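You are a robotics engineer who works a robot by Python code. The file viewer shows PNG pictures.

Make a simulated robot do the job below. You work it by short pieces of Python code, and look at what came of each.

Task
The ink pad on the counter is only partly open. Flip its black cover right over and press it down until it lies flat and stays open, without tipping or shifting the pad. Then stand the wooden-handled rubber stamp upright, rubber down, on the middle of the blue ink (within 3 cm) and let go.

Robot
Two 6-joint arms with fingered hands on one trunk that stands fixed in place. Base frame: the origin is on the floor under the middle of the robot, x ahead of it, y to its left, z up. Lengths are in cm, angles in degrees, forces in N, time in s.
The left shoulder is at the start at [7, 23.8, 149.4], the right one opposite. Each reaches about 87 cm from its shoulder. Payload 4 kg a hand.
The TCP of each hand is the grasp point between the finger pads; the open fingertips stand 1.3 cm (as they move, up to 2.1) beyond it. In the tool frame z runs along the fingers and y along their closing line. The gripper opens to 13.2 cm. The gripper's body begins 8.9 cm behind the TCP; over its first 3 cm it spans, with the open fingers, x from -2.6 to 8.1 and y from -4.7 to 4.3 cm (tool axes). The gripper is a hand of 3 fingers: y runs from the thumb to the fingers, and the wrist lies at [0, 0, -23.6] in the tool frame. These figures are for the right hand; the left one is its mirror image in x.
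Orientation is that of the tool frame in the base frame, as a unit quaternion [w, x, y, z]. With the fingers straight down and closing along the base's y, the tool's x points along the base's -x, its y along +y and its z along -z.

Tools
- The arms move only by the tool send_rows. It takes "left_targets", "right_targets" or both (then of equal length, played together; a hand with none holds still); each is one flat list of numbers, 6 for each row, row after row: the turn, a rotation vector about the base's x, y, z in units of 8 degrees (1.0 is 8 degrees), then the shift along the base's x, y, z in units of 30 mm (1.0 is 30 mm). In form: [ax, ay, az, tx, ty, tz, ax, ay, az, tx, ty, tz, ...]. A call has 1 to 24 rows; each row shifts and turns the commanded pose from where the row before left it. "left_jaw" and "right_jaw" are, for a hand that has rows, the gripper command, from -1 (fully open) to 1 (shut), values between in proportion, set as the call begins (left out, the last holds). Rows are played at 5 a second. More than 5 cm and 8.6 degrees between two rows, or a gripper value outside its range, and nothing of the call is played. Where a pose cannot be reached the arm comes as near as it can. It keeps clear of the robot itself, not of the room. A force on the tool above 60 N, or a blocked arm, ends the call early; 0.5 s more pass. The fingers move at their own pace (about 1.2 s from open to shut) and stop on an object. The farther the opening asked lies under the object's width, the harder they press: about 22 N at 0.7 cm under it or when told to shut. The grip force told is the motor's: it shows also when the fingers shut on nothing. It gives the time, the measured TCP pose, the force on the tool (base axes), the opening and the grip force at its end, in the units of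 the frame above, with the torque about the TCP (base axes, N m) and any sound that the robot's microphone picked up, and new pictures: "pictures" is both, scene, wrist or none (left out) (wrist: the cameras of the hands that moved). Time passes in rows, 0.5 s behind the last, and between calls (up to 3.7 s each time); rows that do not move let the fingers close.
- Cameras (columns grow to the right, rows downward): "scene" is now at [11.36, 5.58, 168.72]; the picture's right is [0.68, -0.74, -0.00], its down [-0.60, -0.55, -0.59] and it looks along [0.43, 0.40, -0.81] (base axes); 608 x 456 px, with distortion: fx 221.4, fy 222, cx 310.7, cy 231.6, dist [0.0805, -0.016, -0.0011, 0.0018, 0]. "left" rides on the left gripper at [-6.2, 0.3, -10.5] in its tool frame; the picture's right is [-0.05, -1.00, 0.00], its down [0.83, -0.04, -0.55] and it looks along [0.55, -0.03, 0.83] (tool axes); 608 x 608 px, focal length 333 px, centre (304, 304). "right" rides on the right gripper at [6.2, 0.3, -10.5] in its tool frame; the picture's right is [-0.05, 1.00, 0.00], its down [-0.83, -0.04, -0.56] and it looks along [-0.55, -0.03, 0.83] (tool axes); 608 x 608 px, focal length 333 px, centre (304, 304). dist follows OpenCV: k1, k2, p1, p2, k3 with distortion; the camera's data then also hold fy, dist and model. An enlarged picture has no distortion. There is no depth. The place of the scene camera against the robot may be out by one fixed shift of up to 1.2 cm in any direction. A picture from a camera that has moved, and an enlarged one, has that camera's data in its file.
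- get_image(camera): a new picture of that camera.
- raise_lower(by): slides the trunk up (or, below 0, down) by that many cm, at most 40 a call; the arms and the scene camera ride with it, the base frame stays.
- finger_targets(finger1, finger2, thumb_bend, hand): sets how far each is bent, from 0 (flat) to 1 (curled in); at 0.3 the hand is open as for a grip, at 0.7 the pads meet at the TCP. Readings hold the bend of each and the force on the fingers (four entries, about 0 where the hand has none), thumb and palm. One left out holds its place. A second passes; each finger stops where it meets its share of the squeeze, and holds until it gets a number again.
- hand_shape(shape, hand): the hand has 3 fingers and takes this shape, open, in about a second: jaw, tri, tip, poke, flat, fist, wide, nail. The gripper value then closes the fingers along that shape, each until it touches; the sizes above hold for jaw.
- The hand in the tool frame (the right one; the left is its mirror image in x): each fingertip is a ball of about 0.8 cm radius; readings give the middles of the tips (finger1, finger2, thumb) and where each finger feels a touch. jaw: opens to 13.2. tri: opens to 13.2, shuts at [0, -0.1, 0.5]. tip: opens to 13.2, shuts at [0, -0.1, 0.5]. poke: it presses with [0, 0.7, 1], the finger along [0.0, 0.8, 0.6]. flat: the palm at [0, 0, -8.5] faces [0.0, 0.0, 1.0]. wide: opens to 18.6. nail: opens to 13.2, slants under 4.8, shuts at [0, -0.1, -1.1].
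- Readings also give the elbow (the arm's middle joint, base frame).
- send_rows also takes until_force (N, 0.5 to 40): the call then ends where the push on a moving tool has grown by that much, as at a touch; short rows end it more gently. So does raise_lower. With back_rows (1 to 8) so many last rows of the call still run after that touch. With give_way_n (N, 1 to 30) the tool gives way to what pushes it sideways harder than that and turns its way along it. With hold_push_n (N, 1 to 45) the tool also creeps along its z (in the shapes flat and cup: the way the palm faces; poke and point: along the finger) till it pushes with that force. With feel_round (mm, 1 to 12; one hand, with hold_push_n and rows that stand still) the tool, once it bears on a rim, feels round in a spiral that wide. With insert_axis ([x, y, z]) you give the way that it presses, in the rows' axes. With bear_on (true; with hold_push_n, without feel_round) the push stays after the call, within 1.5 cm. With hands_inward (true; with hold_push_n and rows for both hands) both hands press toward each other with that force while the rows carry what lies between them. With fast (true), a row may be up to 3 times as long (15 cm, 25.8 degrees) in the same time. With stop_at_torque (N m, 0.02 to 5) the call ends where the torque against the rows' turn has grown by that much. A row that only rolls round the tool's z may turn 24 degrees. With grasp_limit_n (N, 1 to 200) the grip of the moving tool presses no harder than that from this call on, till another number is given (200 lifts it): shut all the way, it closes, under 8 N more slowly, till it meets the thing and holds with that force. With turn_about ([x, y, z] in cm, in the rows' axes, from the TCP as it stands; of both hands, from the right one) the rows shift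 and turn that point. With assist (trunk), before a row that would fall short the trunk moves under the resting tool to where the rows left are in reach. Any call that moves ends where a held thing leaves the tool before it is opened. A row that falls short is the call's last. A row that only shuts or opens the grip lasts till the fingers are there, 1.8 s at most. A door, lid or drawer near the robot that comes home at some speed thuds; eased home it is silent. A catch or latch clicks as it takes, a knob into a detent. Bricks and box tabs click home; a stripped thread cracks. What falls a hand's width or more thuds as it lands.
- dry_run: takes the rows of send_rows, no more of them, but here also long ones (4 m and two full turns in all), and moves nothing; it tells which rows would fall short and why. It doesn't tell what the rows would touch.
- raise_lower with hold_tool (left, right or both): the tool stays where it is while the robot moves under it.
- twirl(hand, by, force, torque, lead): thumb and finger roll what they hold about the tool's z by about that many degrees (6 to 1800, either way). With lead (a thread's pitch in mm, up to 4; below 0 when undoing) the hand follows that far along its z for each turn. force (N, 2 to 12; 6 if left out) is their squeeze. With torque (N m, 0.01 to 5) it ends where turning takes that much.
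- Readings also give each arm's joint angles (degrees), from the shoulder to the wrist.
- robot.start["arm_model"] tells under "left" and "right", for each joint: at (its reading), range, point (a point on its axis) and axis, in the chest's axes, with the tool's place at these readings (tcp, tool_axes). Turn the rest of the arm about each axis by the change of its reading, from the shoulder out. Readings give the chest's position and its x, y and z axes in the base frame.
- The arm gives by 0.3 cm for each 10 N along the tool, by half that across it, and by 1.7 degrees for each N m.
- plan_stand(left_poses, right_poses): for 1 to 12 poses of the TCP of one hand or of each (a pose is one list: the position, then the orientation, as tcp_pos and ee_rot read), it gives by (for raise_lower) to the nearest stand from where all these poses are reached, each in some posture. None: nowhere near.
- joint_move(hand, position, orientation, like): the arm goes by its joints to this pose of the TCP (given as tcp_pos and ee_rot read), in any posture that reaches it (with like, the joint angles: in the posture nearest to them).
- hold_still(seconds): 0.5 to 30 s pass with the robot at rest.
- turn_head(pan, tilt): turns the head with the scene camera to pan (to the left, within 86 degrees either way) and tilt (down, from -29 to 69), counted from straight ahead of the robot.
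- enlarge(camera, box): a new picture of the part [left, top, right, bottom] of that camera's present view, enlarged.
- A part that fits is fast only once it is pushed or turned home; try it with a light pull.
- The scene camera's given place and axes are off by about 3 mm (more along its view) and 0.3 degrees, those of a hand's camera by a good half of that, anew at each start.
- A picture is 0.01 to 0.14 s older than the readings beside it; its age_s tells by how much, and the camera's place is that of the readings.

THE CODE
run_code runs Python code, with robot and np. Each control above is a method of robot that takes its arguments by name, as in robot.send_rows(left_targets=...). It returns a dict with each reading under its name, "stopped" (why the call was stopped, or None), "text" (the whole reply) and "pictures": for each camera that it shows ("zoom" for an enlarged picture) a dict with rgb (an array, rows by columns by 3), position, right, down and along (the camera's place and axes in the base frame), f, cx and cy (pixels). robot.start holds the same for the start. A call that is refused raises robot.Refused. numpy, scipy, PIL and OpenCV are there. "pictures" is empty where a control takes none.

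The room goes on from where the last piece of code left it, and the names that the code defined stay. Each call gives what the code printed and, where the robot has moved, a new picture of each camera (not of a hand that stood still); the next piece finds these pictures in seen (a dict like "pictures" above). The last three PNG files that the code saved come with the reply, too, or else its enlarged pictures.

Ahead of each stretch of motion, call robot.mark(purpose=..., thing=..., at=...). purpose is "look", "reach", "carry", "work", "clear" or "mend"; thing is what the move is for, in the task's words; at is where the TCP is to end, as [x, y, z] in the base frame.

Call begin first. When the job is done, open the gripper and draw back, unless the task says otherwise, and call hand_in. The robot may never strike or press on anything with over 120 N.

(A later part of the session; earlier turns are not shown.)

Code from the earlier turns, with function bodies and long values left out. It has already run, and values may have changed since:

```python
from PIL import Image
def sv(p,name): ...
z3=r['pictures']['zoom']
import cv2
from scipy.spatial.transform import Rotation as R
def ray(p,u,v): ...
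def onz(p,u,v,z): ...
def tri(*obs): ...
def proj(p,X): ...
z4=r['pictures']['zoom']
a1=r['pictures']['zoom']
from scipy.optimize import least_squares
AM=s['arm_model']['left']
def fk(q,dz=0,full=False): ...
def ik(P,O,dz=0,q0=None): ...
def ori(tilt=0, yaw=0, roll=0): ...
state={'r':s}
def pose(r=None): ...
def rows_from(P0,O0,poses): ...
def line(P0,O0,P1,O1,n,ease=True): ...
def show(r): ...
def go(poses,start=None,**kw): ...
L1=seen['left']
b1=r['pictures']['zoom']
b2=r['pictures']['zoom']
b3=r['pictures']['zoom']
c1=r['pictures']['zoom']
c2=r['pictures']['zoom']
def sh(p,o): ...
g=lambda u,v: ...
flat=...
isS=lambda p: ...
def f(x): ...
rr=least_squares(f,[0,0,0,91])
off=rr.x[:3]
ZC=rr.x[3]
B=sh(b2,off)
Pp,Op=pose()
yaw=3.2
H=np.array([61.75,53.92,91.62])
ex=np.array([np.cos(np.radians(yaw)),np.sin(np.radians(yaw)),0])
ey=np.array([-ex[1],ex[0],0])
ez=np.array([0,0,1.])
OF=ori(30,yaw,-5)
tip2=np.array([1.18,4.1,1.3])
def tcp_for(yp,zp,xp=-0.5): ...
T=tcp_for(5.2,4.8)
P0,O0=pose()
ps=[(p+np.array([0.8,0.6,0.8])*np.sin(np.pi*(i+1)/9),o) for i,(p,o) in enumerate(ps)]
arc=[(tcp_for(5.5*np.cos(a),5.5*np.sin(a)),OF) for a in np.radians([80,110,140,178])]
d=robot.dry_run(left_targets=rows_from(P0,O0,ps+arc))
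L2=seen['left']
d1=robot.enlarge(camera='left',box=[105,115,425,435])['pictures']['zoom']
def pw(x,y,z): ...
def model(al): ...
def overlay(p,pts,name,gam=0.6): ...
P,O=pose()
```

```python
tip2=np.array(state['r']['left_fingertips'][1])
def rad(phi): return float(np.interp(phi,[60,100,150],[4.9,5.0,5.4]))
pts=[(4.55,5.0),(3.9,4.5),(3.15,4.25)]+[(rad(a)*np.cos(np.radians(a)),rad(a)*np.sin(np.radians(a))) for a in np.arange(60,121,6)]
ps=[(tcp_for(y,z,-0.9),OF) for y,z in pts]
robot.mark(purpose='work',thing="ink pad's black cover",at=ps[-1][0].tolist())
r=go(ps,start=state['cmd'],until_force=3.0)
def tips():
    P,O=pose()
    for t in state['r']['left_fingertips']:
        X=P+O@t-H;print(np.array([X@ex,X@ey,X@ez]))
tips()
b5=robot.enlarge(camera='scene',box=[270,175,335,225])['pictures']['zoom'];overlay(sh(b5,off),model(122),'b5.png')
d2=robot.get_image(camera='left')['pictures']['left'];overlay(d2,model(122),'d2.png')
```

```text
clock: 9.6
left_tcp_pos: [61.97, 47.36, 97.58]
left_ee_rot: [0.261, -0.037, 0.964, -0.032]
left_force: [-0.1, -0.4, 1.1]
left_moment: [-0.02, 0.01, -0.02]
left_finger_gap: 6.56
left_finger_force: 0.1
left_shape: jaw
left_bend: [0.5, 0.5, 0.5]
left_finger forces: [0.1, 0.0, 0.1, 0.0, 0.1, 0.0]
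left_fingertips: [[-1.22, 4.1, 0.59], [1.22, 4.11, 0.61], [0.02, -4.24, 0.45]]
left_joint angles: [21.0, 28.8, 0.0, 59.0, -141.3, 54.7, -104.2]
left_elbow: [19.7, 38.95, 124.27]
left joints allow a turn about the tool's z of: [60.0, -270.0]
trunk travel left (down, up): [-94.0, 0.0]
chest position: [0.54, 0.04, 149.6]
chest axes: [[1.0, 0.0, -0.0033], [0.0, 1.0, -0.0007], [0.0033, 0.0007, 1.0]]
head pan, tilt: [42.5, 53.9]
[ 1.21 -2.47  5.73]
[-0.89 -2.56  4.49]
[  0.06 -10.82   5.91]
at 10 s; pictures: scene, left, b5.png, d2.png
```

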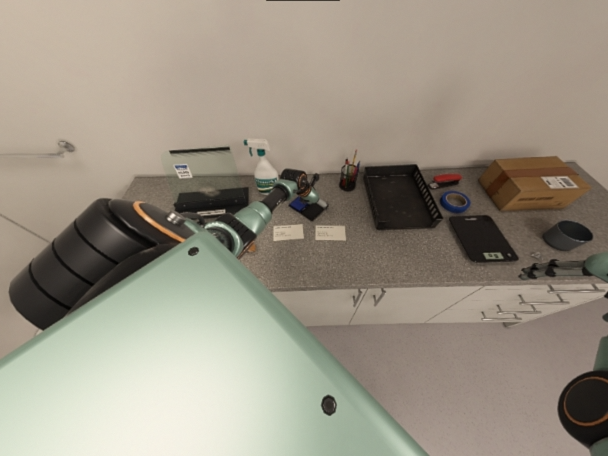

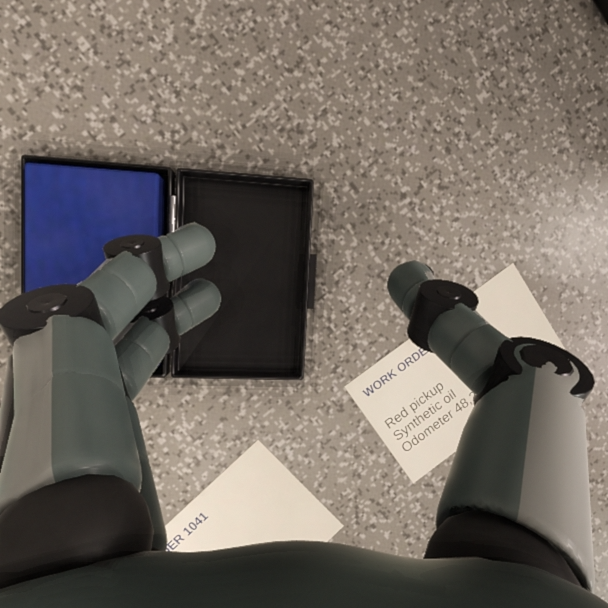

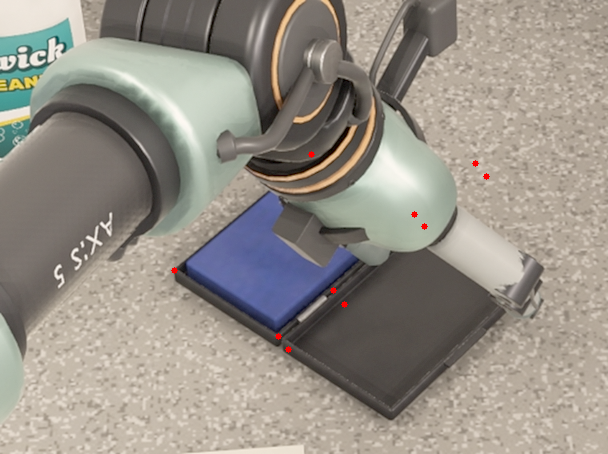

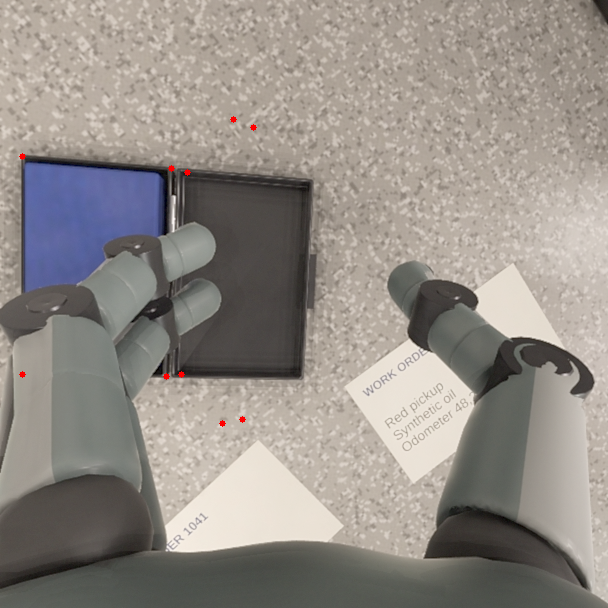

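```python
L3=seen['left']
e1=robot.enlarge(camera='scene',box=[285,192,335,228])['pictures']['zoom'];overlay(sh(e1,off),model(180),'e1.png',0.5)
e2=robot.enlarge(camera='left',box=[120,150,360,390])['pictures']['zoom'];overlay(e2,model(180),'e2.png',0.5)
```

```text
at 10 s; pictures: e1.png, e2.png
```

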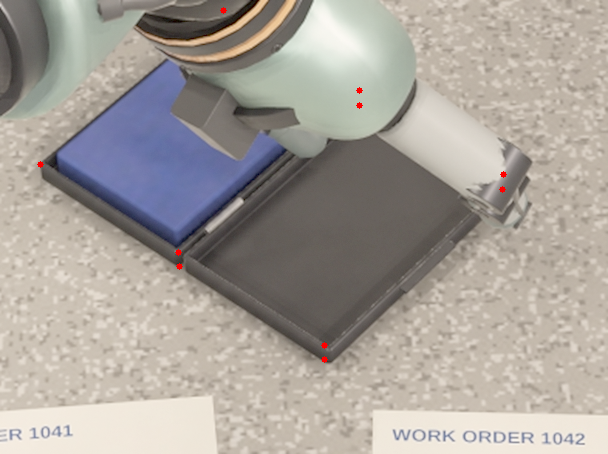

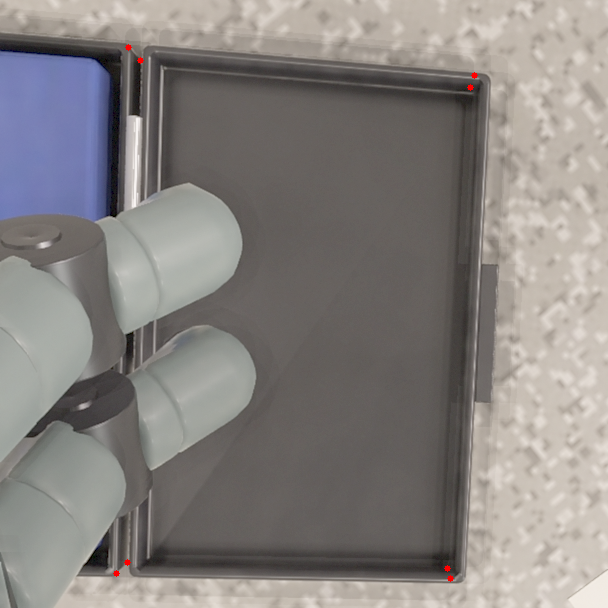

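```python
pts=[(-3.0,4.15),(-3.45,3.75),(-3.9,3.25),(-4.3,2.7),(-4.65,2.15),(-4.9,1.6),(-5.05,1.1),(-5.1,0.75),(-5.1,0.45),(-5.1,0.2),(-5.1,0.0),(-5.1,-0.2),(-5.1,-0.4)]
ps=[(tcp_for(y,z,-0.7),OF) for y,z in pts]
robot.mark(purpose='work',thing="ink pad's black cover",at=tcp_for(-5.1,0.1,-0.7).tolist())
r=go(ps,start=state['cmd'],until_force=3.0)
tips()
e3=robot.enlarge(camera='scene',box=[280,187,340,232])['pictures']['zoom'];overlay(sh(e3,off),model(180),'e3.png',0.5)
overlay(robot.get_image(camera='left')['pictures']['left'],model(180),'e4.png')
```

```text
clock: 12.7
left_tcp_pos: [62.3, 44.88, 93.78]
left_ee_rot: [0.26, -0.039, 0.964, -0.031]
left_force: [0.2, 0.0, 0.3]
left_moment: [0.01, 0.02, 0.0]
left_finger_gap: 6.56
left_finger_force: 0.0
left_shape: jaw
left_bend: [0.5, 0.5, 0.5]
left_finger forces: [0.1, 0.4, 0.0, 0.0, 0.1, 0.0]
left_fingertips: [[-1.22, 4.1, 0.59], [1.13, 4.12, 0.51], [0.02, -4.24, 0.45]]
left_touch: [-, [1.61, 4.13, 1.35], -]
left_joint angles: [22.5, 24.2, 0.0, 52.6, -144.4, 49.3, -106.1]
left_elbow: [21.13, 37.05, 123.4]
left joints allow a turn about the tool's z of: [60.0, -270.0]
trunk travel left (down, up): [-94.1, -0.1]
chest position: [0.6, 0.07, 149.59]
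chest axes: [[1.0, -0.0001, -0.0037], [0.0, 1.0, -0.0009], [0.0037, 0.0009, 1.0]]
head pan, tilt: [42.5, 53.9]
stopped in row 11 (left hand): the force on the tool changed by as much as was asked; the commanded pose now lies on the row's line, as far along as the tool got
[ 1.38 -4.96  1.93]
[-0.69 -5.03  0.83]
[  0.27 -13.31   2.1 ]
at 13 s; pictures: scene, left, e3.png, e4.png
```

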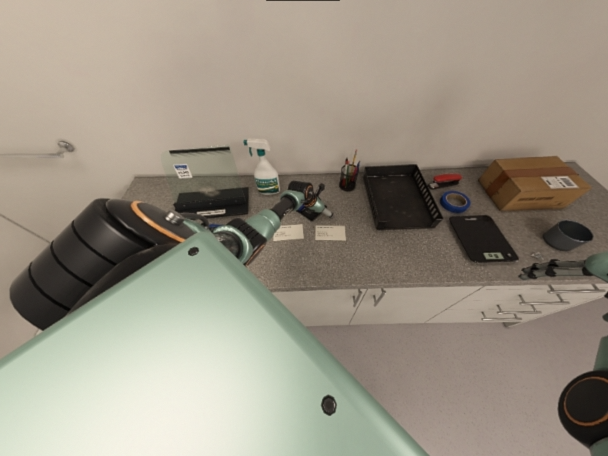

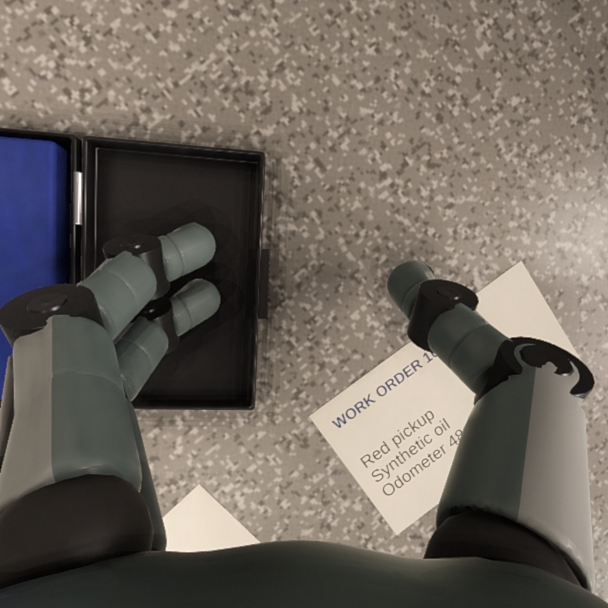

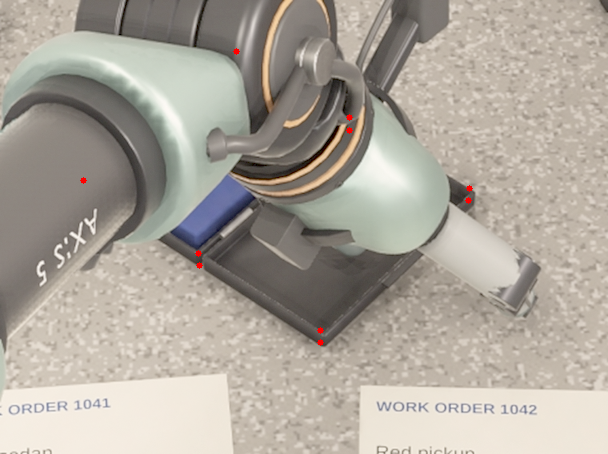

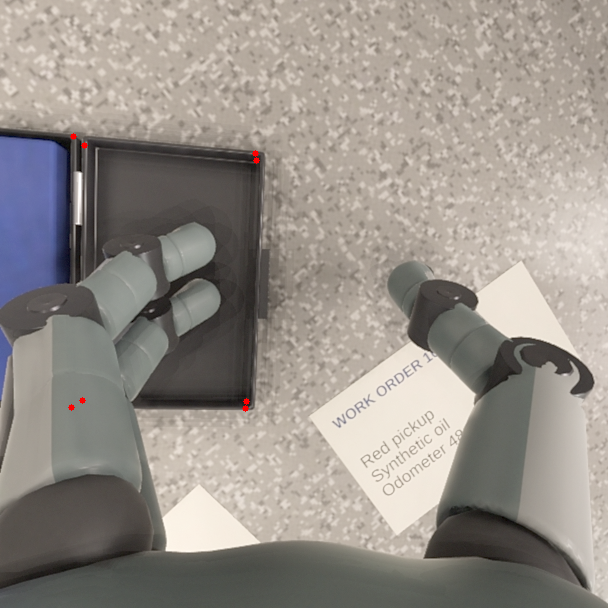

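```python
Z3=sh(z3,off)
print('knob',tri((z4,207,338),(Z3,294,179)))
print('blk far right top',tri((z4,322,143),(Z3,382,202)),'blk near right top',tri((z4,428,217),(Z3,383,240)))
print('neck base',tri((z4,305,283),(Z3,315,228)))
for n,(u,v) in dict(fr=(384,200),nr=(386,240),fl=(253,211),nl=(253,252)).items(): print(n,onz(Z3,u,v,92.9))
print('bottom front',onz(Z3,258,274,90.8),onz(Z3,382,261,90.8))
print('knob dia',2*35.5/Z3['f']*np.linalg.norm(np.array([28.5,55.5,96.5])-Z3['position']))
for tilt in (25,30):
  for yp in (25,35,45):
    Op=ori(tilt,yp);Og=ori(tilt,yp-53)
    qg,eg=ik(np.array([28.5,55.6,96.8]),Og,q0=state['r']['left_joint angles']);qp,ep=ik(np.array([61.4,57.3,98.0]),Op,q0=state['r']['left_joint angles'])
    print(tilt,yp,qg.round(0),round(eg,2),fk(qg,0,True)[2][3],qp.round(0),round(ep,2))
```

```text
knob (array([28.13, 55.59, 96.89]), [0.1, 0.1])
blk far right top (array([31.35, 54.59, 92.13]), [0.01, 0.01]) blk near right top (array([29.84, 52.26, 92.8 ]), [0.15, 0.15])
neck base (array([28.08, 55.54, 92.7 ]), [0.09, 0.09])
fr [31.28 54.11 92.9 ]
nr [29.9  52.27 92.9 ]
fl [26.62 58.27 92.9 ]
nl [25.22 56.4  92.9 ]
bottom front [25.03 56.65 90.8 ] [29.54 52.8  90.8 ]
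knob dia 3.4382939275925377
25 25 [ -58.   82.    0.   87.  -41.   18. -172.] 1.01 [  4.8   55.58 144.63] [  34.   30.    0.   40. -156.   54.  -88.] 0.0
25 35 [ -63.   85.    0.   90.  -29.    9. -172.] 1.21 [  5.75  55.75 145.49] [  34.   29.    0.   40. -163.   55.  -74.] 0.0
25 45 [ -66.   86.    0.   93. -152.   -1.  -39.] 1.36 [  6.34  55.82 145.91] [  35.   29.    0.   40. -164.   56.  -65.] 1.22
30 25 [ -54.   77.    0.   85.  -45.   22. -172.] 1.84 [  2.72  55.   142.61] [  28.   31.    0.   47. -156.   50.  -84.] 0.0
30 35 [ -58.   78.    0.   88.  -35.   12. -172.] 1.72 [  3.06  55.23 143.55] [  29.   29.    0.   47. -164.   52.  -71.] 0.14
30 45 [ -66.   83.    0.   92. -121.   -7.  -73.] 1.2 [  4.46  55.62 145.07] [  30.   29.    0.   47. -164.   53.  -62.] 1.74
at 13 s; pictures: none, as the robot has not moved
```

```python
K=np.array([28.2,55.5,96.9]);INK=pw(0,3.55,0);print(INK)
qn=np.array(state['r']['left_joint angles']);Pn,On=pose()
def follow(way,q,dz=0,n=4):
    qs=[np.array(q,float)];emax=0
    for (Pa,Oa),(Pb,Ob) in zip(way[:-1],way[1:]):
        for P,O in line(Pa,Oa,Pb,Ob,n,False):
            q,e=ik(P,O,dz,q);emax=max(emax,e);qs.append(q)
            if e>0.3: return None,e
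    return np.array(qs),emax
lo=np.array([a for a,b in AM['range']]);hi=np.array([b for a,b in AM['range']]);idx=[0,1,3,4,5,6]
out=[]
for tilt in (15,22,30):
  for roll in (0,8,16):
    for yg in (-25,-10,5,20,35):
      for D in (35,45):
        Og=ori(tilt,yg,roll);Op=ori(tilt,yg+D,roll);Pp=np.array([INK[0],INK[1],98.2])
        if ik(Pp+[0,0,-.7],Op,0,qn)[1]>0.1: continue
        way=[(Pn,On),(K+[0,0,7],Og),(K,Og),(K+[0,0,5],Og),(Pp+[0,0,3],Op),(Pp,Op)]
        qs,e=follow(way,qn)
        if qs is None: continue
        m=np.minimum(qs-lo,hi-qs)[:,idx].min()
        out.append((tilt,roll,yg,D,round(m),round(np.abs(qs[:,5]).min()),round(np.abs(np.diff(qs,axis=0)).sum()),qs[8].round(0),qs[-1].round(0)))
for o in out: print(o)
```

```text
[61.55 57.46 91.62]
at 13 s; pictures: none, as the robot has not moved
```

```python
print(ik(Pn,On,0,qn),qn)
for dz in (0,-10,-20):
  for tilt in (0,15,30):
    for yg in (-20,0,20,40):
        Og=ori(tilt,yg);q=qn;ee=0
        for P,O in line(Pn,On,K,Og,8,False):
            q,e=ik(P,O,dz,q);ee=max(ee,e)
        print(dz,tilt,yg,q.round(0),round(e,2),round(ee,2),fk(q,dz,True)[2][3])
```

```text
(array([  24.02,   23.77,    0.  ,   50.22, -144.7 ,   49.06, -106.84]), np.float64(2.957707840561284e-14)) [  22.5   24.2    0.    52.6 -144.4   49.3 -106.1]
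0 0 -20 [ -39.   74.    0.   94. -109.   52. -106.] 0.0 0.0 [  3.63  54.58 140.53]
0 0 0 [ -39.   74.    0.   94. -109.   52.  -86.] 0.0 0.0 [  3.63  54.58 140.53]
0 0 20 [ -39.   74.    0.   94. -109.   52.  -66.] 0.0 0.0 [  3.63  54.58 140.53]
0 0 40 [ -39.   74.    0.   94. -109.   52.  -46.] 0.0 0.0 [  3.64  54.58 140.53]
0 15 -20 [ -62.   90.    0.   92.  -75.   15. -123.] 1.05 1.05 [  8.34  55.88 146.81]
0 15 0 [ -62.   90.    0.   96. -114.   15.  -65.] 1.27 1.27 [  8.33  55.88 146.8 ]
0 15 20 [ -62.   90.    0.  100. -137.   22.  -23.] 0.99 0.99 [  8.35  55.88 146.81]
0 15 40 [ -61.   90.    0.  104. -142.   29.    1.] 0.32 0.32 [  8.41  55.88 146.84]
0 30 -20 [ -58.   78.    0.   88.  -37.   13. -172.] 1.95 1.95 [  3.03  55.22 143.47]
0 30 0 [ -61.   79.    0.   93. -164.    2.  -27.] 2.13 2.13 [  2.83  55.25 143.79]
0 30 20 [ -57.   76.    0.  101. -164.   23.  -12.] 2.45 2.45 [  2.03  54.92 142.7 ]
0 30 40 [ -53.   73.    0.  107. -164.   40.    4.] 1.64 1.64 [  1.31  54.52 141.55]
-10 0 -20 [ -38.   90.    0.   96.  -94.   62. -103.] 4.47 4.47 [  9.31  55.88 137.63]
-10 0 0 [-38.  90.   0.  96. -94.  62. -83.] 4.47 4.47 [  9.31  55.88 137.63]
-10 0 20 [-38.  90.   0.  96. -94.  62. -63.] 4.47 4.47 [  9.31  55.88 137.63]
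-10 0 40 [-38.  90.   0.  96. -94.  62. -43.] 4.47 4.47 [  9.31  55.88 137.63]
-10 15 -20 [ -42.   90.    0.   87.  -73.   49. -125.] 7.71 7.71 [  9.15  55.88 137.43]
-10 15 0 [-41.  90.   0.  97. -97.  50. -80.] 8.12 8.12 [  9.18  55.88 137.47]
-10 15 20 [ -43.   90.    0.  107. -118.   54.  -38.] 7.62 7.62 [  9.14  55.88 137.42]
-10 15 40 [ -43.   90.    0.  111. -127.   59.  -10.] 6.54 6.54 [  9.11  55.88 137.39]
-10 30 -20 [ -51.   86.    0.   74.  -29.   44. -172.] 8.93 8.93 [  7.15  55.81 135.78]
-10 30 0 [ -58.   89.    0.  111. -164.   37.  -16.] 10.67 10.67 [  7.87  55.87 136.5 ]
-10 30 20 [ -56.   89.    0.  119. -164.   55.    4.] 8.61 8.61 [  8.27  55.88 136.74]
-10 30 40 [ -56.   91.    0.  122. -164.   64.   24.] 6.16 6.16 [  8.83  55.88 137.12]
-20 0 -20 [ -19.   90.    0.   97.  -91.   87. -103.] 7.63 7.63 [  9.76  55.88 128.45]
-20 0 0 [-19.  90.   0.  97. -91.  87. -83.] 7.63 7.63 [  9.76  55.88 128.45]
-20 0 20 [-19.  90.   0.  97. -91.  87. -63.] 7.63 7.63 [  9.76  55.88 128.45]
-20 0 40 [-19.  90.   0.  97. -91.  87. -43.] 7.63 7.63 [  9.76  55.88 128.45]
-20 15 -20 [ -21.   90.    0.   86.  -78.   80. -119.] 11.23 11.23 [  9.74  55.88 128.38]
-20 15 0 [-20.  90.   0.  97. -92.  80. -82.] 11.62 11.62 [  9.75  55.88 128.42]
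-20 15 20 [ -21.   90.    0.  108. -105.   83.  -47.] 11.14 11.14 [  9.73  55.88 128.36]
-20 15 40 [ -23.   90.    0.  114. -113.   86.  -19.] 10.06 10.06 [  9.7   55.88 128.29]
-20 30 -20 [ -40.   90.    0.   59.  -29.   74. -172.] 13.34 13.34 [  9.13  55.88 127.41]
-20 30 0 [ -27.   90.    0.  118. -121.   75.  -48.] 15.5 15.5 [  9.62  55.88 128.11]
-20 30 20 [ -43.   90.    0.  134. -156.   85.    1.] 13.04 13.04 [  9.13  55.88 127.42]
-20 30 40 [ -40.   90.    0.  133. -152.   89.   16.] 10.41 10.41 [  9.22  55.88 127.51]
at 13 s; pictures: none, as the robot has not moved
```

```python
def ori2(th,az,yaw):
    a=np.radians(az);return R.from_rotvec(np.radians(th)*np.array([np.sin(a),-np.cos(a),0])).as_matrix()@ori(0,yaw)
print(ori2(30,0,0).round(2),ori(30).round(2))
qg0=np.array([-30,65,0,95,-115,55,-86.])
print('grasp')
for th in (10,15,20,25):
    for az in (15,30,45,60,90,135):
        q,e=ik(K,ori2(th,az,0),0,qg0);print(th,az,q.round(0),round(e,2))
print('place')
Pp=np.array([INK[0],INK[1],98.0])
for dz in (0,-8,-14):
  for th in (10,15,20,25):
    for az in (0,45,60,75,90):
        q,e=ik(Pp,ori2(th,az,30),dz,qn)
        if e<0.2: print(dz,th,az,q.round(0),round(e,2))
```

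```text
[[-0.87  0.    0.5 ]
 [ 0.    1.    0.  ]
 [-0.5   0.   -0.87]] [[-0.87  0.    0.5 ]
 [ 0.    1.    0.  ]
 [-0.5   0.   -0.87]]
grasp
10 15 [ -59.   90.    0.   98. -116.   25.  -64.] 0.59
10 30 [ -59.   90.    0.  100. -122.   28.  -57.] 0.33
10 45 [ -55.   87.    0.  101. -125.   34.  -58.] 0.0
10 60 [ -47.   78.    0.  101. -127.   45.  -65.] 0.0
10 90 [ -37.   69.    0.  100. -129.   60.  -73.] 0.0
10 135 [ -26.   62.    0.   94. -127.   73.  -83.] 0.0
15 15 [ -62.   90.    0.   99. -134.   20.  -46.] 1.11
15 30 [ -61.   90.    0.  102. -141.   26.  -40.] 0.69
15 45 [ -60.   90.    0.  104. -142.   31.  -39.] 0.1
15 60 [ -48.   77.    0.  104. -138.   46.  -56.] 0.0
15 90 [ -35.   65.    0.  102. -138.   65.  -70.] 0.0
15 135 [ -21.   56.    0.   94. -135.   82.  -84.] 0.0
20 15 [ -66.   90.    0.  101. -162.   17.  -18.] 1.35
20 30 [ -65.   90.    0.  104. -161.   26.  -20.] 0.77
20 45 [ -62.   89.    0.  107. -156.   33.  -26.] 0.0
20 60 [ -48.   73.    0.  107. -149.   49.  -51.] 0.0
20 90 [ -33.   59.    0.  104. -148.   71.  -69.] 0.0
20 135 [ -17.   51.    0.   93. -143.   90.  -86.] 0.0
25 15 [ -62.   82.    0.  101. -164.   19.  -25.] 1.69
25 30 [ -60.   81.    0.  105. -164.   30.  -27.] 1.07
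25 45 [ -58.   79.    0.  108. -164.   39.  -30.] 0.02
25 60 [ -47.   68.    0.  109. -159.   53.  -49.] 0.0
25 90 [ -31.   54.    0.  105. -157.   76.  -69.] 0.0
25 135 [ -13.   46.    0.   91. -152.   96.  -88.] 0.0
place
0 25 0 [  42.   33.    0.   24. -139.   52.  -99.] 0.0
-8 10 0 [  62.   32.    0.   11. -160.   68.  -94.] 0.05
-8 15 0 [  47.   34.    0.   34. -150.   73.  -89.] 0.0
-8 15 45 [  44.   31.    0.   41. -164.   76.  -82.] 0.17
-8 20 0 [  39.   36.    0.   44. -144.   71.  -87.] 0.0
-8 25 0 [  33.   38.    0.   51. -138.   67.  -85.] 0.0
-14 10 0 [  53.   35.    0.   36. -155.   85.  -87.] 0.0
-14 10 45 [  51.   32.    0.   40. -164.   87.  -84.] 0.06
-14 15 0 [  45.   37.    0.   46. -148.   84.  -85.] 0.0
-14 15 45 [  45.   33.    0.   51. -163.   86.  -81.] 0.0
-14 20 0 [  39.   39.    0.   54. -142.   80.  -82.] 0.0
-14 20 45 [  39.   33.    0.   59. -164.   84.  -77.] 0.0
-14 25 0 [  33.   42.    0.   60. -137.   75.  -80.] 0.0
-14 25 45 [  34.   34.    0.   66. -164.   81.  -74.] 0.16
at 13 s; pictures: none, as the robot has not moved
```

```python
def path(P0,O0,P1,O1,n,lift=0,front=1.0):
    ps=line(np.array(P0,float),O0,P1,O1,n)
    return [(p+np.array([0,0,lift*np.sin(np.pi*((i+1)/n)**front)]),o) for i,(p,o) in enumerate(ps)]
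def blend(th0,y0,r0,th1,y1,r1,t): return ori(th0+(th1-th0)*t,y0+(y1-y0)*t,r0+(r1-r0)*t)
def sm(t,k=0.35): return (1-k)*t+k*(0.5-0.5*np.cos(np.pi*t))
for TH in (25,27,30):
    Og=ori(TH,138.3);Op=ori(TH,3.2)
    print(TH,ik(K,Og,0,[-13,46,0,91,-152,96,50])[0].round(0),ik(Pp,Op,0,qn)[0].round(0))
TH=27;Og=ori(TH,138.3);Op=ori(TH,3.2)
pre=K+[0,0,7.5];N=22;ps=[]
for i in range(1,N+1):
    t=i/N;u=sm(t);w=max(0,(t-0.06)/0.94);w=sm(w,0.6)
    p=Pn+(pre-Pn)*w;p[2]=Pn[2]+(pre[2]+0.5-Pn[2])*(1-(1-min(1,t/0.55))**2)-0.5*t**3
    ps.append((p,blend(30,3.2,-5,TH,138.3,0,sm(max(0,(t-0.045)/0.955),0.3))))
q=qn
for P,O in ps:
    q,e=ik(P,O,0,q);print(P,q.round(0),round(e,2))
rw=np.array(rows_from(Pn,On,ps)).reshape(-1,6);print(np.linalg.norm(rw[:,:3],axis=1).max()*8,np.linalg.norm(rw[:,3:],axis=1).max()*3)
print(robot.dry_run(left_targets=rows_from(Pn,On,ps+[(K,Og)]))['text'])
```

```text
25 [ -12.   46.    0.   90. -151.   97.   49.] [  40.   33.    0.   28. -141.   52. -123.]
27 [ -10.   44.    0.   89. -154.   99.   48.] [  37.   33.    0.   32. -139.   51. -122.]
30 [  -8.   41.    0.   88. -159.  102.   46.] [  33.   34.    0.   36. -135.   49. -122.]
[62.3  44.88 95.54] [  23.   25.    0.   55. -144.   52. -105.] 0.0
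[61.8  45.04 97.15] [  20.   25.    0.   62. -149.   55.  -95.] 0.0
[60.86 45.33 98.61] [  17.   26.    0.   69. -153.   58.  -85.] 0.0
[59.7  45.69 99.91] [  14.   27.    0.   75. -156.   61.  -76.] 0.0
[ 58.32  46.12 101.07] [  12.   28.    0.   81. -160.   64.  -67.] 0.0
[ 56.73  46.61 102.06] [   9.   29.    0.   86. -163.   68.  -58.] 0.0
[ 54.98  47.16 102.91] [   7.   30.    0.   90. -164.   72.  -50.] 0.39
[ 53.06  47.76 103.6 ] [   5.   33.    0.   94. -164.   75.  -42.] 0.85
[ 51.03  48.39 104.14] [   2.   35.    0.   97. -164.   79.  -33.] 1.19
[ 48.9   49.05 104.52] [   0.   37.    0.  100. -164.   83.  -25.] 1.4
[ 46.71  49.74 104.75] [  -2.   39.    0.  102. -164.   86.  -16.] 1.47
[ 44.5   50.42 104.82] [  -3.   40.    0.  104. -164.   90.   -8.] 1.41
[ 42.3   51.11 104.8 ] [  -5.   41.    0.  105. -164.   93.   -0.] 1.21
[ 40.15  51.78 104.77] [  -6.   42.    0.  105. -164.   97.    7.] 0.88
[ 38.08  52.42 104.74] [  -7.   43.    0.  105. -164.  100.   14.] 0.44
[ 36.12  53.03 104.71] [  -8.   43.    0.  105. -163.  103.   21.] 0.0
[ 34.31  53.6  104.67] [  -9.   46.    0.  105. -159.  104.   28.] 0.0
[ 32.67  54.11 104.63] [ -11.   49.    0.  104. -155.  105.   35.] 0.0
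[ 31.22  54.56 104.58] [ -12.   52.    0.  104. -150.  105.   42.] 0.0
[ 29.99  54.94 104.52] [ -13.   54.    0.  103. -146.  105.   48.] 0.0
[ 28.98  55.26 104.47] [ -15.   56.    0.  102. -142.  104.   53.] 0.0
[ 28.2  55.5 104.4] [ -15.   58.    0.  101. -139.  104.   57.] 0.0
7.528274747633625 2.317620016108868
left hand would fall short: row 8, 9, 10, 11, 12, 13, 14, 15, 16 (row 8: joint 4 at its end (1 is at the shoulder); short by 1.9 cm and 7.0 degrees; another posture of the arm reaches the last pose; with assist the robot looks for a place from which the rows are in reach)
left fingertips at the last pose, as now bent (base frame): [[24.5, 53.3, 96.8], [26.1, 51.9, 95.8], [30.9, 58.8, 96.5]]
at 13 s; pictures: scene
```

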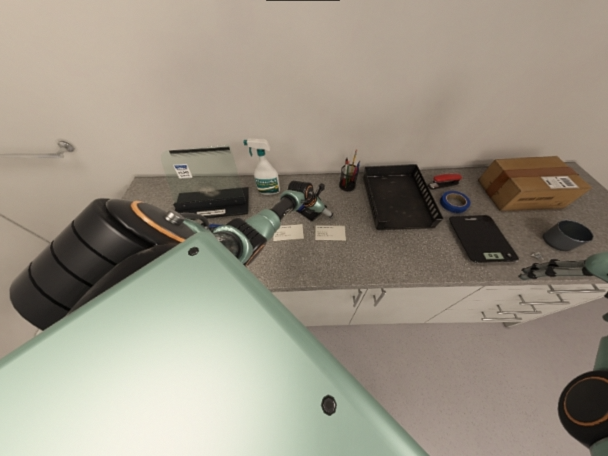

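```python
qa=ik(Pn,On,0,qn)[0];qb=ik(pre,Og,0,[-15,58,0,101,-139,104,57])[0]
N=21;ps=[]
for i in range(1,N+1):
    t=i/N;w=sm(max(0,(t-0.045)/0.955),0.4)
    p,O=fk(qa+(qb-qa)*w)
    p[2]=Pn[2]+(pre[2]+0.5-Pn[2])*(1-(1-min(1,t/0.5))**2)-0.5*t**3
    ps.append((p,O))
q=qn
for P,O in ps:
    q,e=ik(P,O,0,q);print(P,q.round(0),round(e,2),'low tip',round(min((P+O@t)[2] for t in state['r']['left_fingertips'])-.9,1))
rw=np.array(rows_from(Pn,On,ps)).reshape(-1,6);mx=np.linalg.norm(rw[:,:3],axis=1).max()*8;print(mx,np.linalg.norm(rw[:,3:],axis=1).max()*3)
d=robot.dry_run(left_targets=rows_from(Pn,On,ps+[(K,Og)]));print(d['text'])
if 'every row is in reach' in d['text'] and mx<8.5:
    robot.mark(purpose='reach',thing='wooden-handled rubber stamp',at=pre.tolist())
    r=go(ps)
```

```text
[62.24 44.92 95.8 ] [  22.   25.    0.   56. -145.   53. -104.] 0.0 low tip 93.6
[61.14 45.7  97.61] [  20.   27.    0.   62. -145.   57.  -96.] 0.0 low tip 95.3
[59.85 46.56 99.23] [  18.   30.    0.   67. -144.   62.  -88.] 0.0 low tip 96.8
[ 58.4   47.46 100.64] [  16.   32.    0.   71. -143.   66.  -80.] 0.0 low tip 98.1
[ 56.78  48.4  101.84] [  15.   35.    0.   75. -141.   69.  -72.] 0.0 low tip 99.3
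[ 55.02  49.35 102.85] [  13.   38.    0.   78. -140.   73.  -63.] 0.0 low tip 100.3
[ 53.13  50.27 103.65] [  11.   41.    0.   81. -138.   76.  -54.] 0.0 low tip 101.1
[ 51.14  51.14 104.24] [   9.   44.    0.   83. -136.   78.  -45.] 0.0 low tip 101.8
[ 49.06  51.95 104.63] [   7.   47.    0.   85. -135.   80.  -36.] 0.0 low tip 102.4
[ 46.94  52.68 104.82] [   4.   49.    0.   87. -133.   83.  -26.] 0.0 low tip 102.7
[ 44.8   53.32 104.83] [   2.   51.    0.   89. -132.   84.  -17.] 0.0 low tip 102.9
[ 42.67  53.86 104.81] [  -1.   53.    0.   90. -132.   86.   -7.] 0.0 low tip 103.1
[ 40.58  54.31 104.78] [  -3.   55.    0.   92. -131.   88.    2.] 0.0 low tip 103.2
[ 38.57  54.66 104.75] [  -5.   57.    0.   93. -131.   90.   11.] 0.0 low tip 103.3
[ 36.66  54.94 104.72] [  -7.   58.    0.   95. -131.   92.   20.] 0.0 low tip 103.1
[ 34.86  55.14 104.68] [  -9.   59.    0.   96. -132.   94.   28.] 0.0 low tip 103.0
[ 33.21  55.29 104.63] [ -11.   59.    0.   97. -133.   96.   35.] 0.0 low tip 103.0
[ 31.71  55.39 104.59] [ -12.   59.    0.   99. -134.   98.   42.] 0.0 low tip 103.0
[ 30.37  55.45 104.53] [ -14.   59.    0.  100. -135.  100.   48.] 0.0 low tip 102.9
[ 29.2   55.48 104.47] [ -14.   58.    0.  100. -137.  102.   53.] 0.0 low tip 102.7
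[ 28.2  55.5 104.4] [ -15.   58.    0.  101. -139.  104.   57.] 0.0 low tip 102.5
8.69850654194831 2.265173405996399
every row is in reach
left fingertips at the last pose, as now bent (base frame): [[24.5, 53.4, 96.8], [26.1, 51.9, 95.8], [30.9, 58.8, 96.5]]
at 13 s; pictures: scene
```

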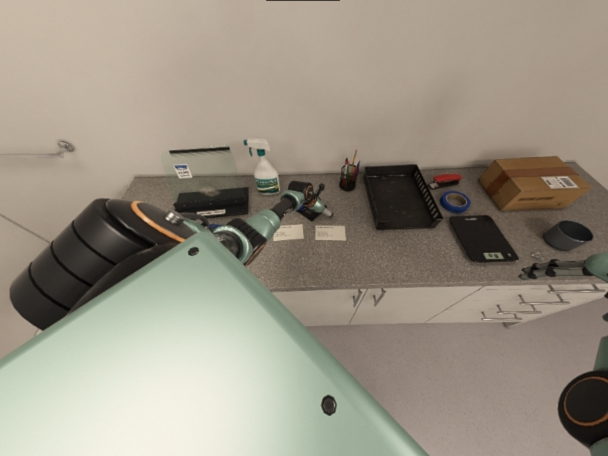

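```python
N=23;ps=[]
for i in range(1,N+1):
    t=i/N;w=sm(max(0,(t-0.043)/0.957),0.4)
    p,O=fk(qa+(qb-qa)*w)
    p[2]=Pn[2]+(pre[2]+0.5-Pn[2])*(1-(1-min(1,t/0.5))**2)-0.5*t**3
    ps.append((p,O))
robot.mark(purpose='reach',thing='wooden-handled rubber stamp',at=pre.tolist())
r=go(ps)
```

```text
clock: 18.5
left_tcp_pos: [28.36, 55.49, 104.31]
left_ee_rot: [-0.084, 0.908, -0.345, -0.221]
left_force: [0.5, 0.6, 0.3]
left_moment: [-0.01, 0.01, -0.03]
left_finger_gap: 6.57
left_finger_force: 0.0
left_shape: jaw
left_bend: [0.5, 0.5, 0.5]
left_finger forces: [0.0, 0.0, 0.0, 0.0, 0.1, 0.0]
left_fingertips: [[-1.22, 4.1, 0.59], [1.13, 4.12, 0.51], [0.02, -4.24, 0.45]]
left_joint angles: [-15.9, 58.0, 0.0, 101.5, -138.6, 103.5, 57.8]
left_elbow: [5.11, 50.71, 132.12]
left joints allow a turn about the tool's z of: [230.0, -110.0]
trunk travel left (down, up): [-94.1, -0.1]
chest position: [0.45, 0.1, 149.45]
chest axes: [[1.0, 0.0, -0.0025], [0.0, 1.0, -0.001], [0.0025, 0.001, 1.0]]
head pan, tilt: [42.5, 53.9]
at 18 s; pictures: scene, left
```

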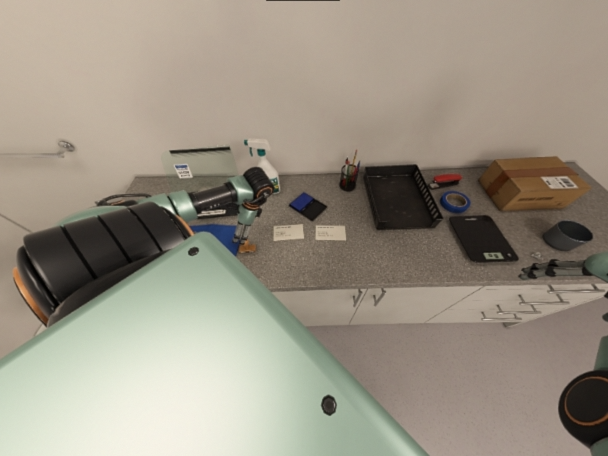

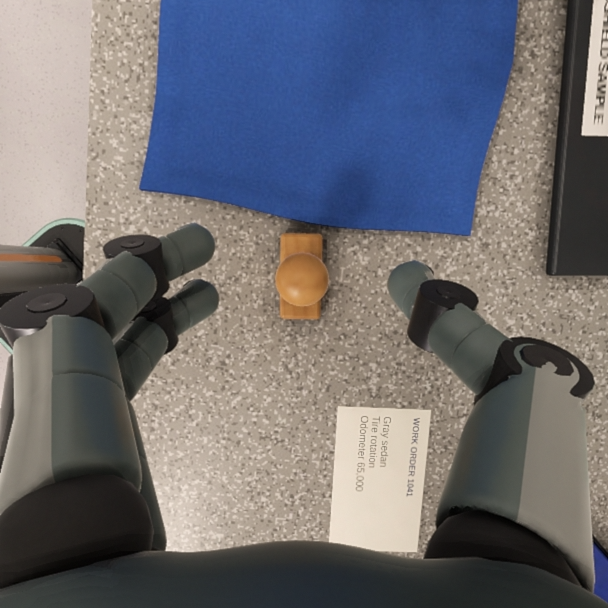

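```python
L4=seen['left']
f1=robot.enlarge(camera='left',box=[242,216,362,336])['pictures']['zoom'];sv(f1,'f1.png')
f2=robot.enlarge(camera='scene',box=[282,187,334,226])['pictures']['zoom'];overlay(sh(f2,off),model(180)+[pw(0,3.55,.5)],'f2.png',0.6)
f3=robot.enlarge(camera='scene',box=[222,222,272,260])['pictures']['zoom'];sv(f3,'f3.png')
```

```text
at 18 s; pictures: f1.png, f2.png, f3.png
```

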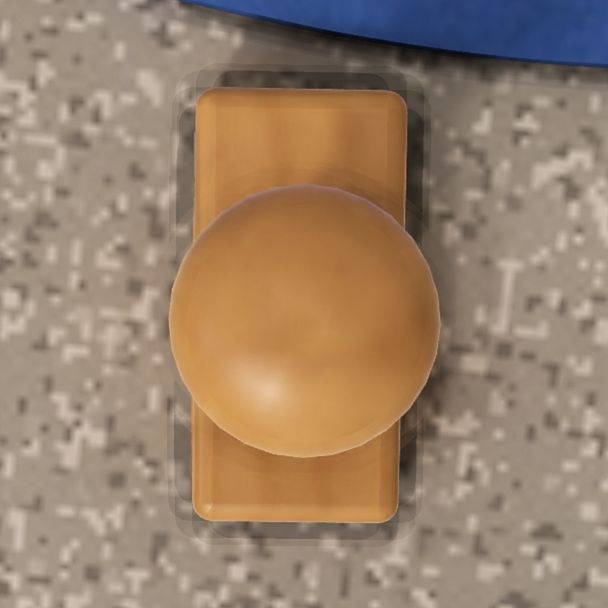

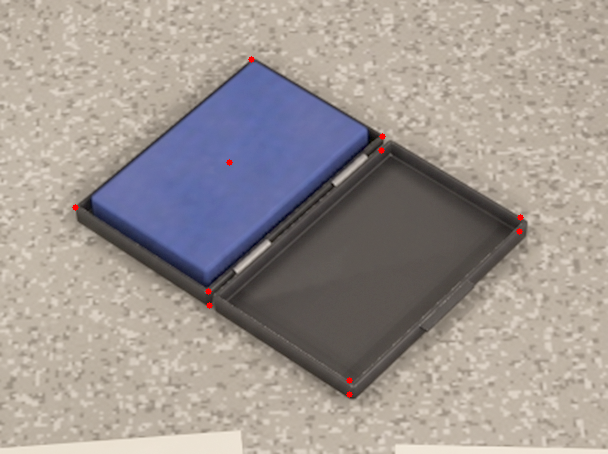

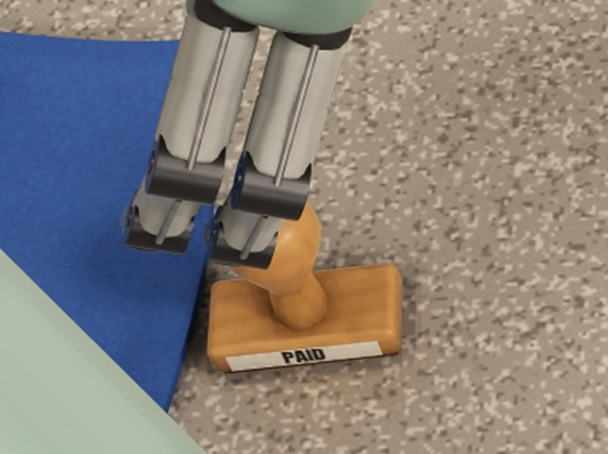

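```python
print('knob hand-hand',tri((z4,210,338),(f1,305,320)),'hand-scene',tri((Z3,294,179),(f1,305,320)))
Kc=tri((Z3,294,179),(f1,305,320),(z4,210,338))[0];print(Kc,'dia',270/f1['f']*np.linalg.norm(Kc-f1['position']))
c=np.array([onz(f1,u,v,92.6) for u,v in((195,88),(408,90),(398,523),(192,521))]);print(c,c.mean(0))
dv=(c[0]+c[1]-c[2]-c[3])/2;print(np.degrees(np.arctan2(dv[1],dv[0])),np.linalg.norm(dv),np.linalg.norm(c[0]-c[1]))
F2=sh(f2,off);ci=np.array([onz(F2,u,v,92.1) for u,v in((93,199),(253,60),(367,129),(207,272))]);print(ci,ci.mean(0))
# side outline of the knob
cv=(np.asarray(z4['rgb'])).copy()
for dzk,rk in((0,1.57),):
    u,v=proj(z4,Kc);cv2.circle(cv,(int(u),int(v)),int(rk*z4['f']/np.linalg.norm(Kc-z4['position'])),(255,0,0),1)
Image.fromarray(cv).save('k.png')
```

```text
knob hand-hand (array([28.26, 55.57, 97.06]), [0.1, 0.1]) hand-scene (array([28.27, 55.64, 96.62]), [0.09, 0.09])
[28.21 55.59 96.86] dia 3.1170549649584847
[[25.09 56.42 92.6 ]
 [26.96 58.69 92.6 ]
 [31.61 54.8  92.6 ]
 [29.73 52.55 92.6 ]] [28.35 55.61 92.6 ]
140.12809203550503 6.055411779492277 2.9452688814917325
[[56.46 60.05 92.1 ]
 [66.42 60.75 92.1 ]
 [66.66 54.6  92.1 ]
 [56.76 54.02 92.1 ]] [61.57 57.35 92.1 ]
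at 18 s; pictures: k.png
```

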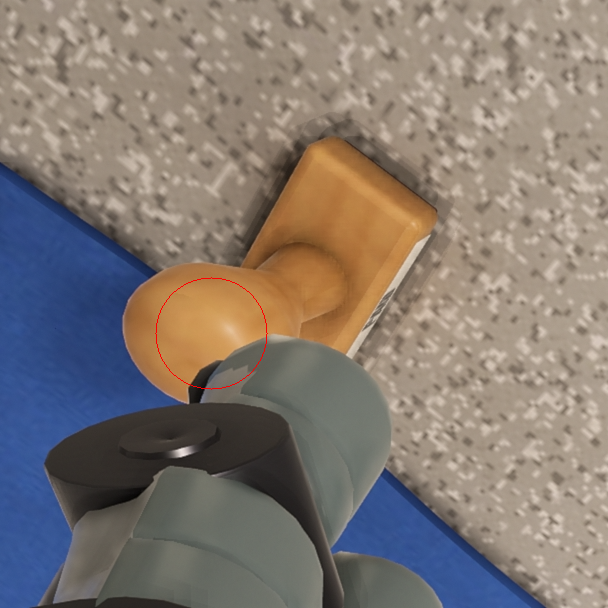

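```python
Kc=np.array([28.28,55.6,96.8]);Og=ori(TH,139.5)
G=Kc-Og@np.array([0,0.1,0.35]);print(G)
P0,O0=pose()
robot.mark(purpose='reach',thing='wooden-handled rubber stamp',at=G.tolist())
r=go(line(P0,O0,G,Og,6))
P,O=pose();kt=O.T@(Kc-P);print('knob in tool',kt)
if r['stopped'] is None and np.linalg.norm(kt-[0,0.1,0.35])<0.45:
    r=go([(G,Og)],start=(G,Og),left_jaw=1.0,grasp_limit_n=10)
    g1=robot.enlarge(camera='scene',box=[222,215,272,260])['pictures']['zoom'];sv(g1,'g1.png')
```

```text
[28.47 55.57 97.11]
clock: 20.1
left_tcp_pos: [28.18, 55.52, 97.11]
left_ee_rot: [-0.079, 0.913, -0.336, -0.219]
left_force: [0.6, -0.1, -1.3]
left_moment: [0.03, 0.01, 0.01]
left_finger_gap: 6.57
left_finger_force: 0.0
left_shape: jaw
left_bend: [0.5, 0.5, 0.5]
left_finger forces: [0.0, 0.1, 0.0, 0.1, 0.0, 0.1]
left_fingertips: [[-1.22, 4.1, 0.59], [1.13, 4.12, 0.51], [0.02, -4.24, 0.45]]
left_joint angles: [-11.0, 44.6, 0.0, 89.6, -152.7, 99.1, 49.6]
left_elbow: [5.46, 46.54, 126.78]
left joints allow a turn about the tool's z of: [220.0, -120.0]
trunk travel left (down, up): [-94.1, -0.1]
chest position: [0.47, 0.09, 149.45]
chest axes: [[1.0, 0.0, -0.0026], [0.0, 1.0, -0.001], [0.0026, 0.001, 1.0]]
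head pan, tilt: [42.5, 53.9]
knob in tool [ 0.16 -0.13  0.27]
clock: 22.3
left_tcp_pos: [28.16, 55.54, 97.12]
left_ee_rot: [-0.079, 0.913, -0.336, -0.219]
left_force: [-0.8, -0.2, 0.4]
left_mean force: [0.14, 0.05, 0.01]
left_moment: [0.01, 0.01, -0.02]
left_finger_gap: 2.09
left_finger_force: 10.3
left_shape: jaw
left_bend: [0.64, 0.62, 0.64]
left_finger forces: [4.6, 4.9, 0.1, 0.0, 8.7, 0.1]
left_fingertips: [[-1.15, 1.8, 0.5], [1.18, 2.13, 0.45], [0.04, -1.75, 0.42]]
left_touch: [[-0.76, 1.42, 0.46], [0.87, 1.45, 0.46], [0.01, -1.17, 0.19]]
left_joint angles: [-11.1, 44.7, 0.0, 89.6, -152.6, 99.1, 49.6]
left_elbow: [5.46, 46.54, 126.78]
left joints allow a turn about the tool's z of: [220.0, -120.0]
trunk travel left (down, up): [-94.1, -0.1]
chest position: [0.47, 0.1, 149.45]
chest axes: [[1.0, 0.0, -0.0026], [0.0, 1.0, -0.001], [0.0026, 0.001, 1.0]]
head pan, tilt: [42.5, 53.9]
at 22 s; pictures: scene, left, g1.png
```

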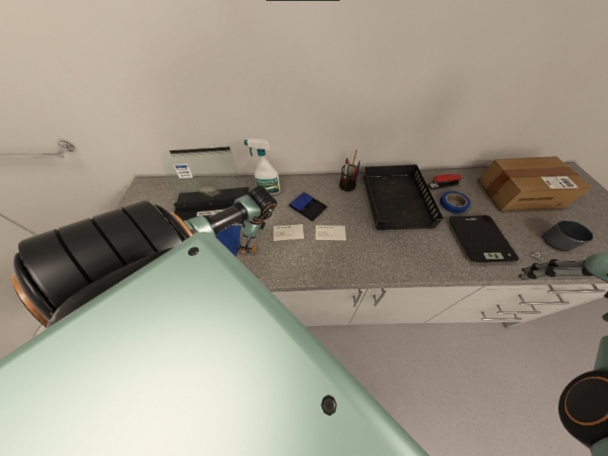

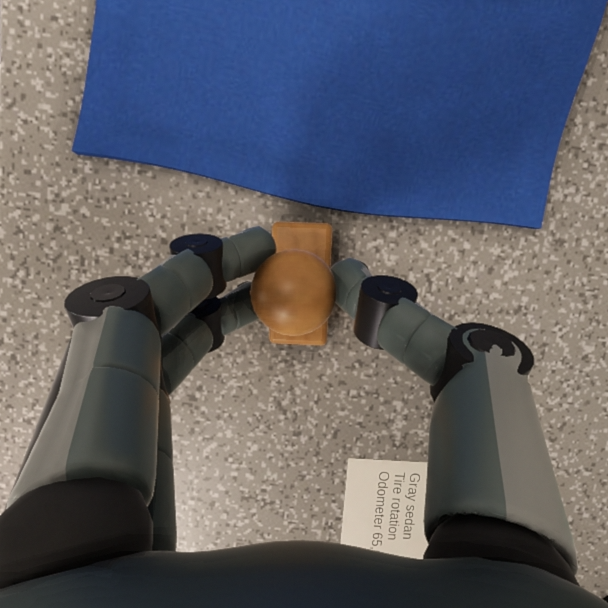

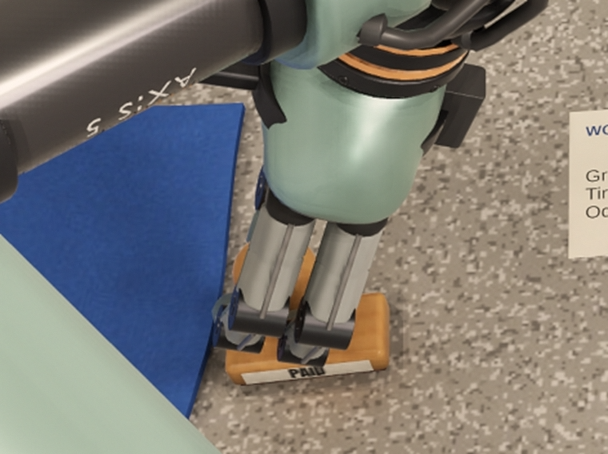

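```python
h1=robot.enlarge(camera='left',box=[232,216,368,352])['pictures']['zoom'];sv(h1,'h1.png')
Pg,Ogm=pose()
def blk(C,yawd,z,a=3.03,b=1.47):
    e=np.array([np.cos(np.radians(yawd)),np.sin(np.radians(yawd)),0]);f_=np.array([-e[1],e[0],0])
    return [np.array([C[0],C[1],z])+i*a*e+j*b*f_ for i in(-1,1) for j in(-1,1)]
overlay(h1,blk([28.35,55.61],140.1,92.6)+[Kc],'h1.png',1)
a=(255*(np.asarray(g1['rgb'])/255.)).astype(np.uint8).copy()
overlay(sh(g1,off),blk([28.35,55.61],140.1,92.6)+blk([28.35,55.61],140.1,90.8),'g1.png',1)
overlay(sh(f3,off),blk([28.35,55.61],140.1,92.6)+blk([28.35,55.61],140.1,90.8),'f3.png',1)
```

```text
at 22 s; pictures: h1.png, g1.png, f3.png
```

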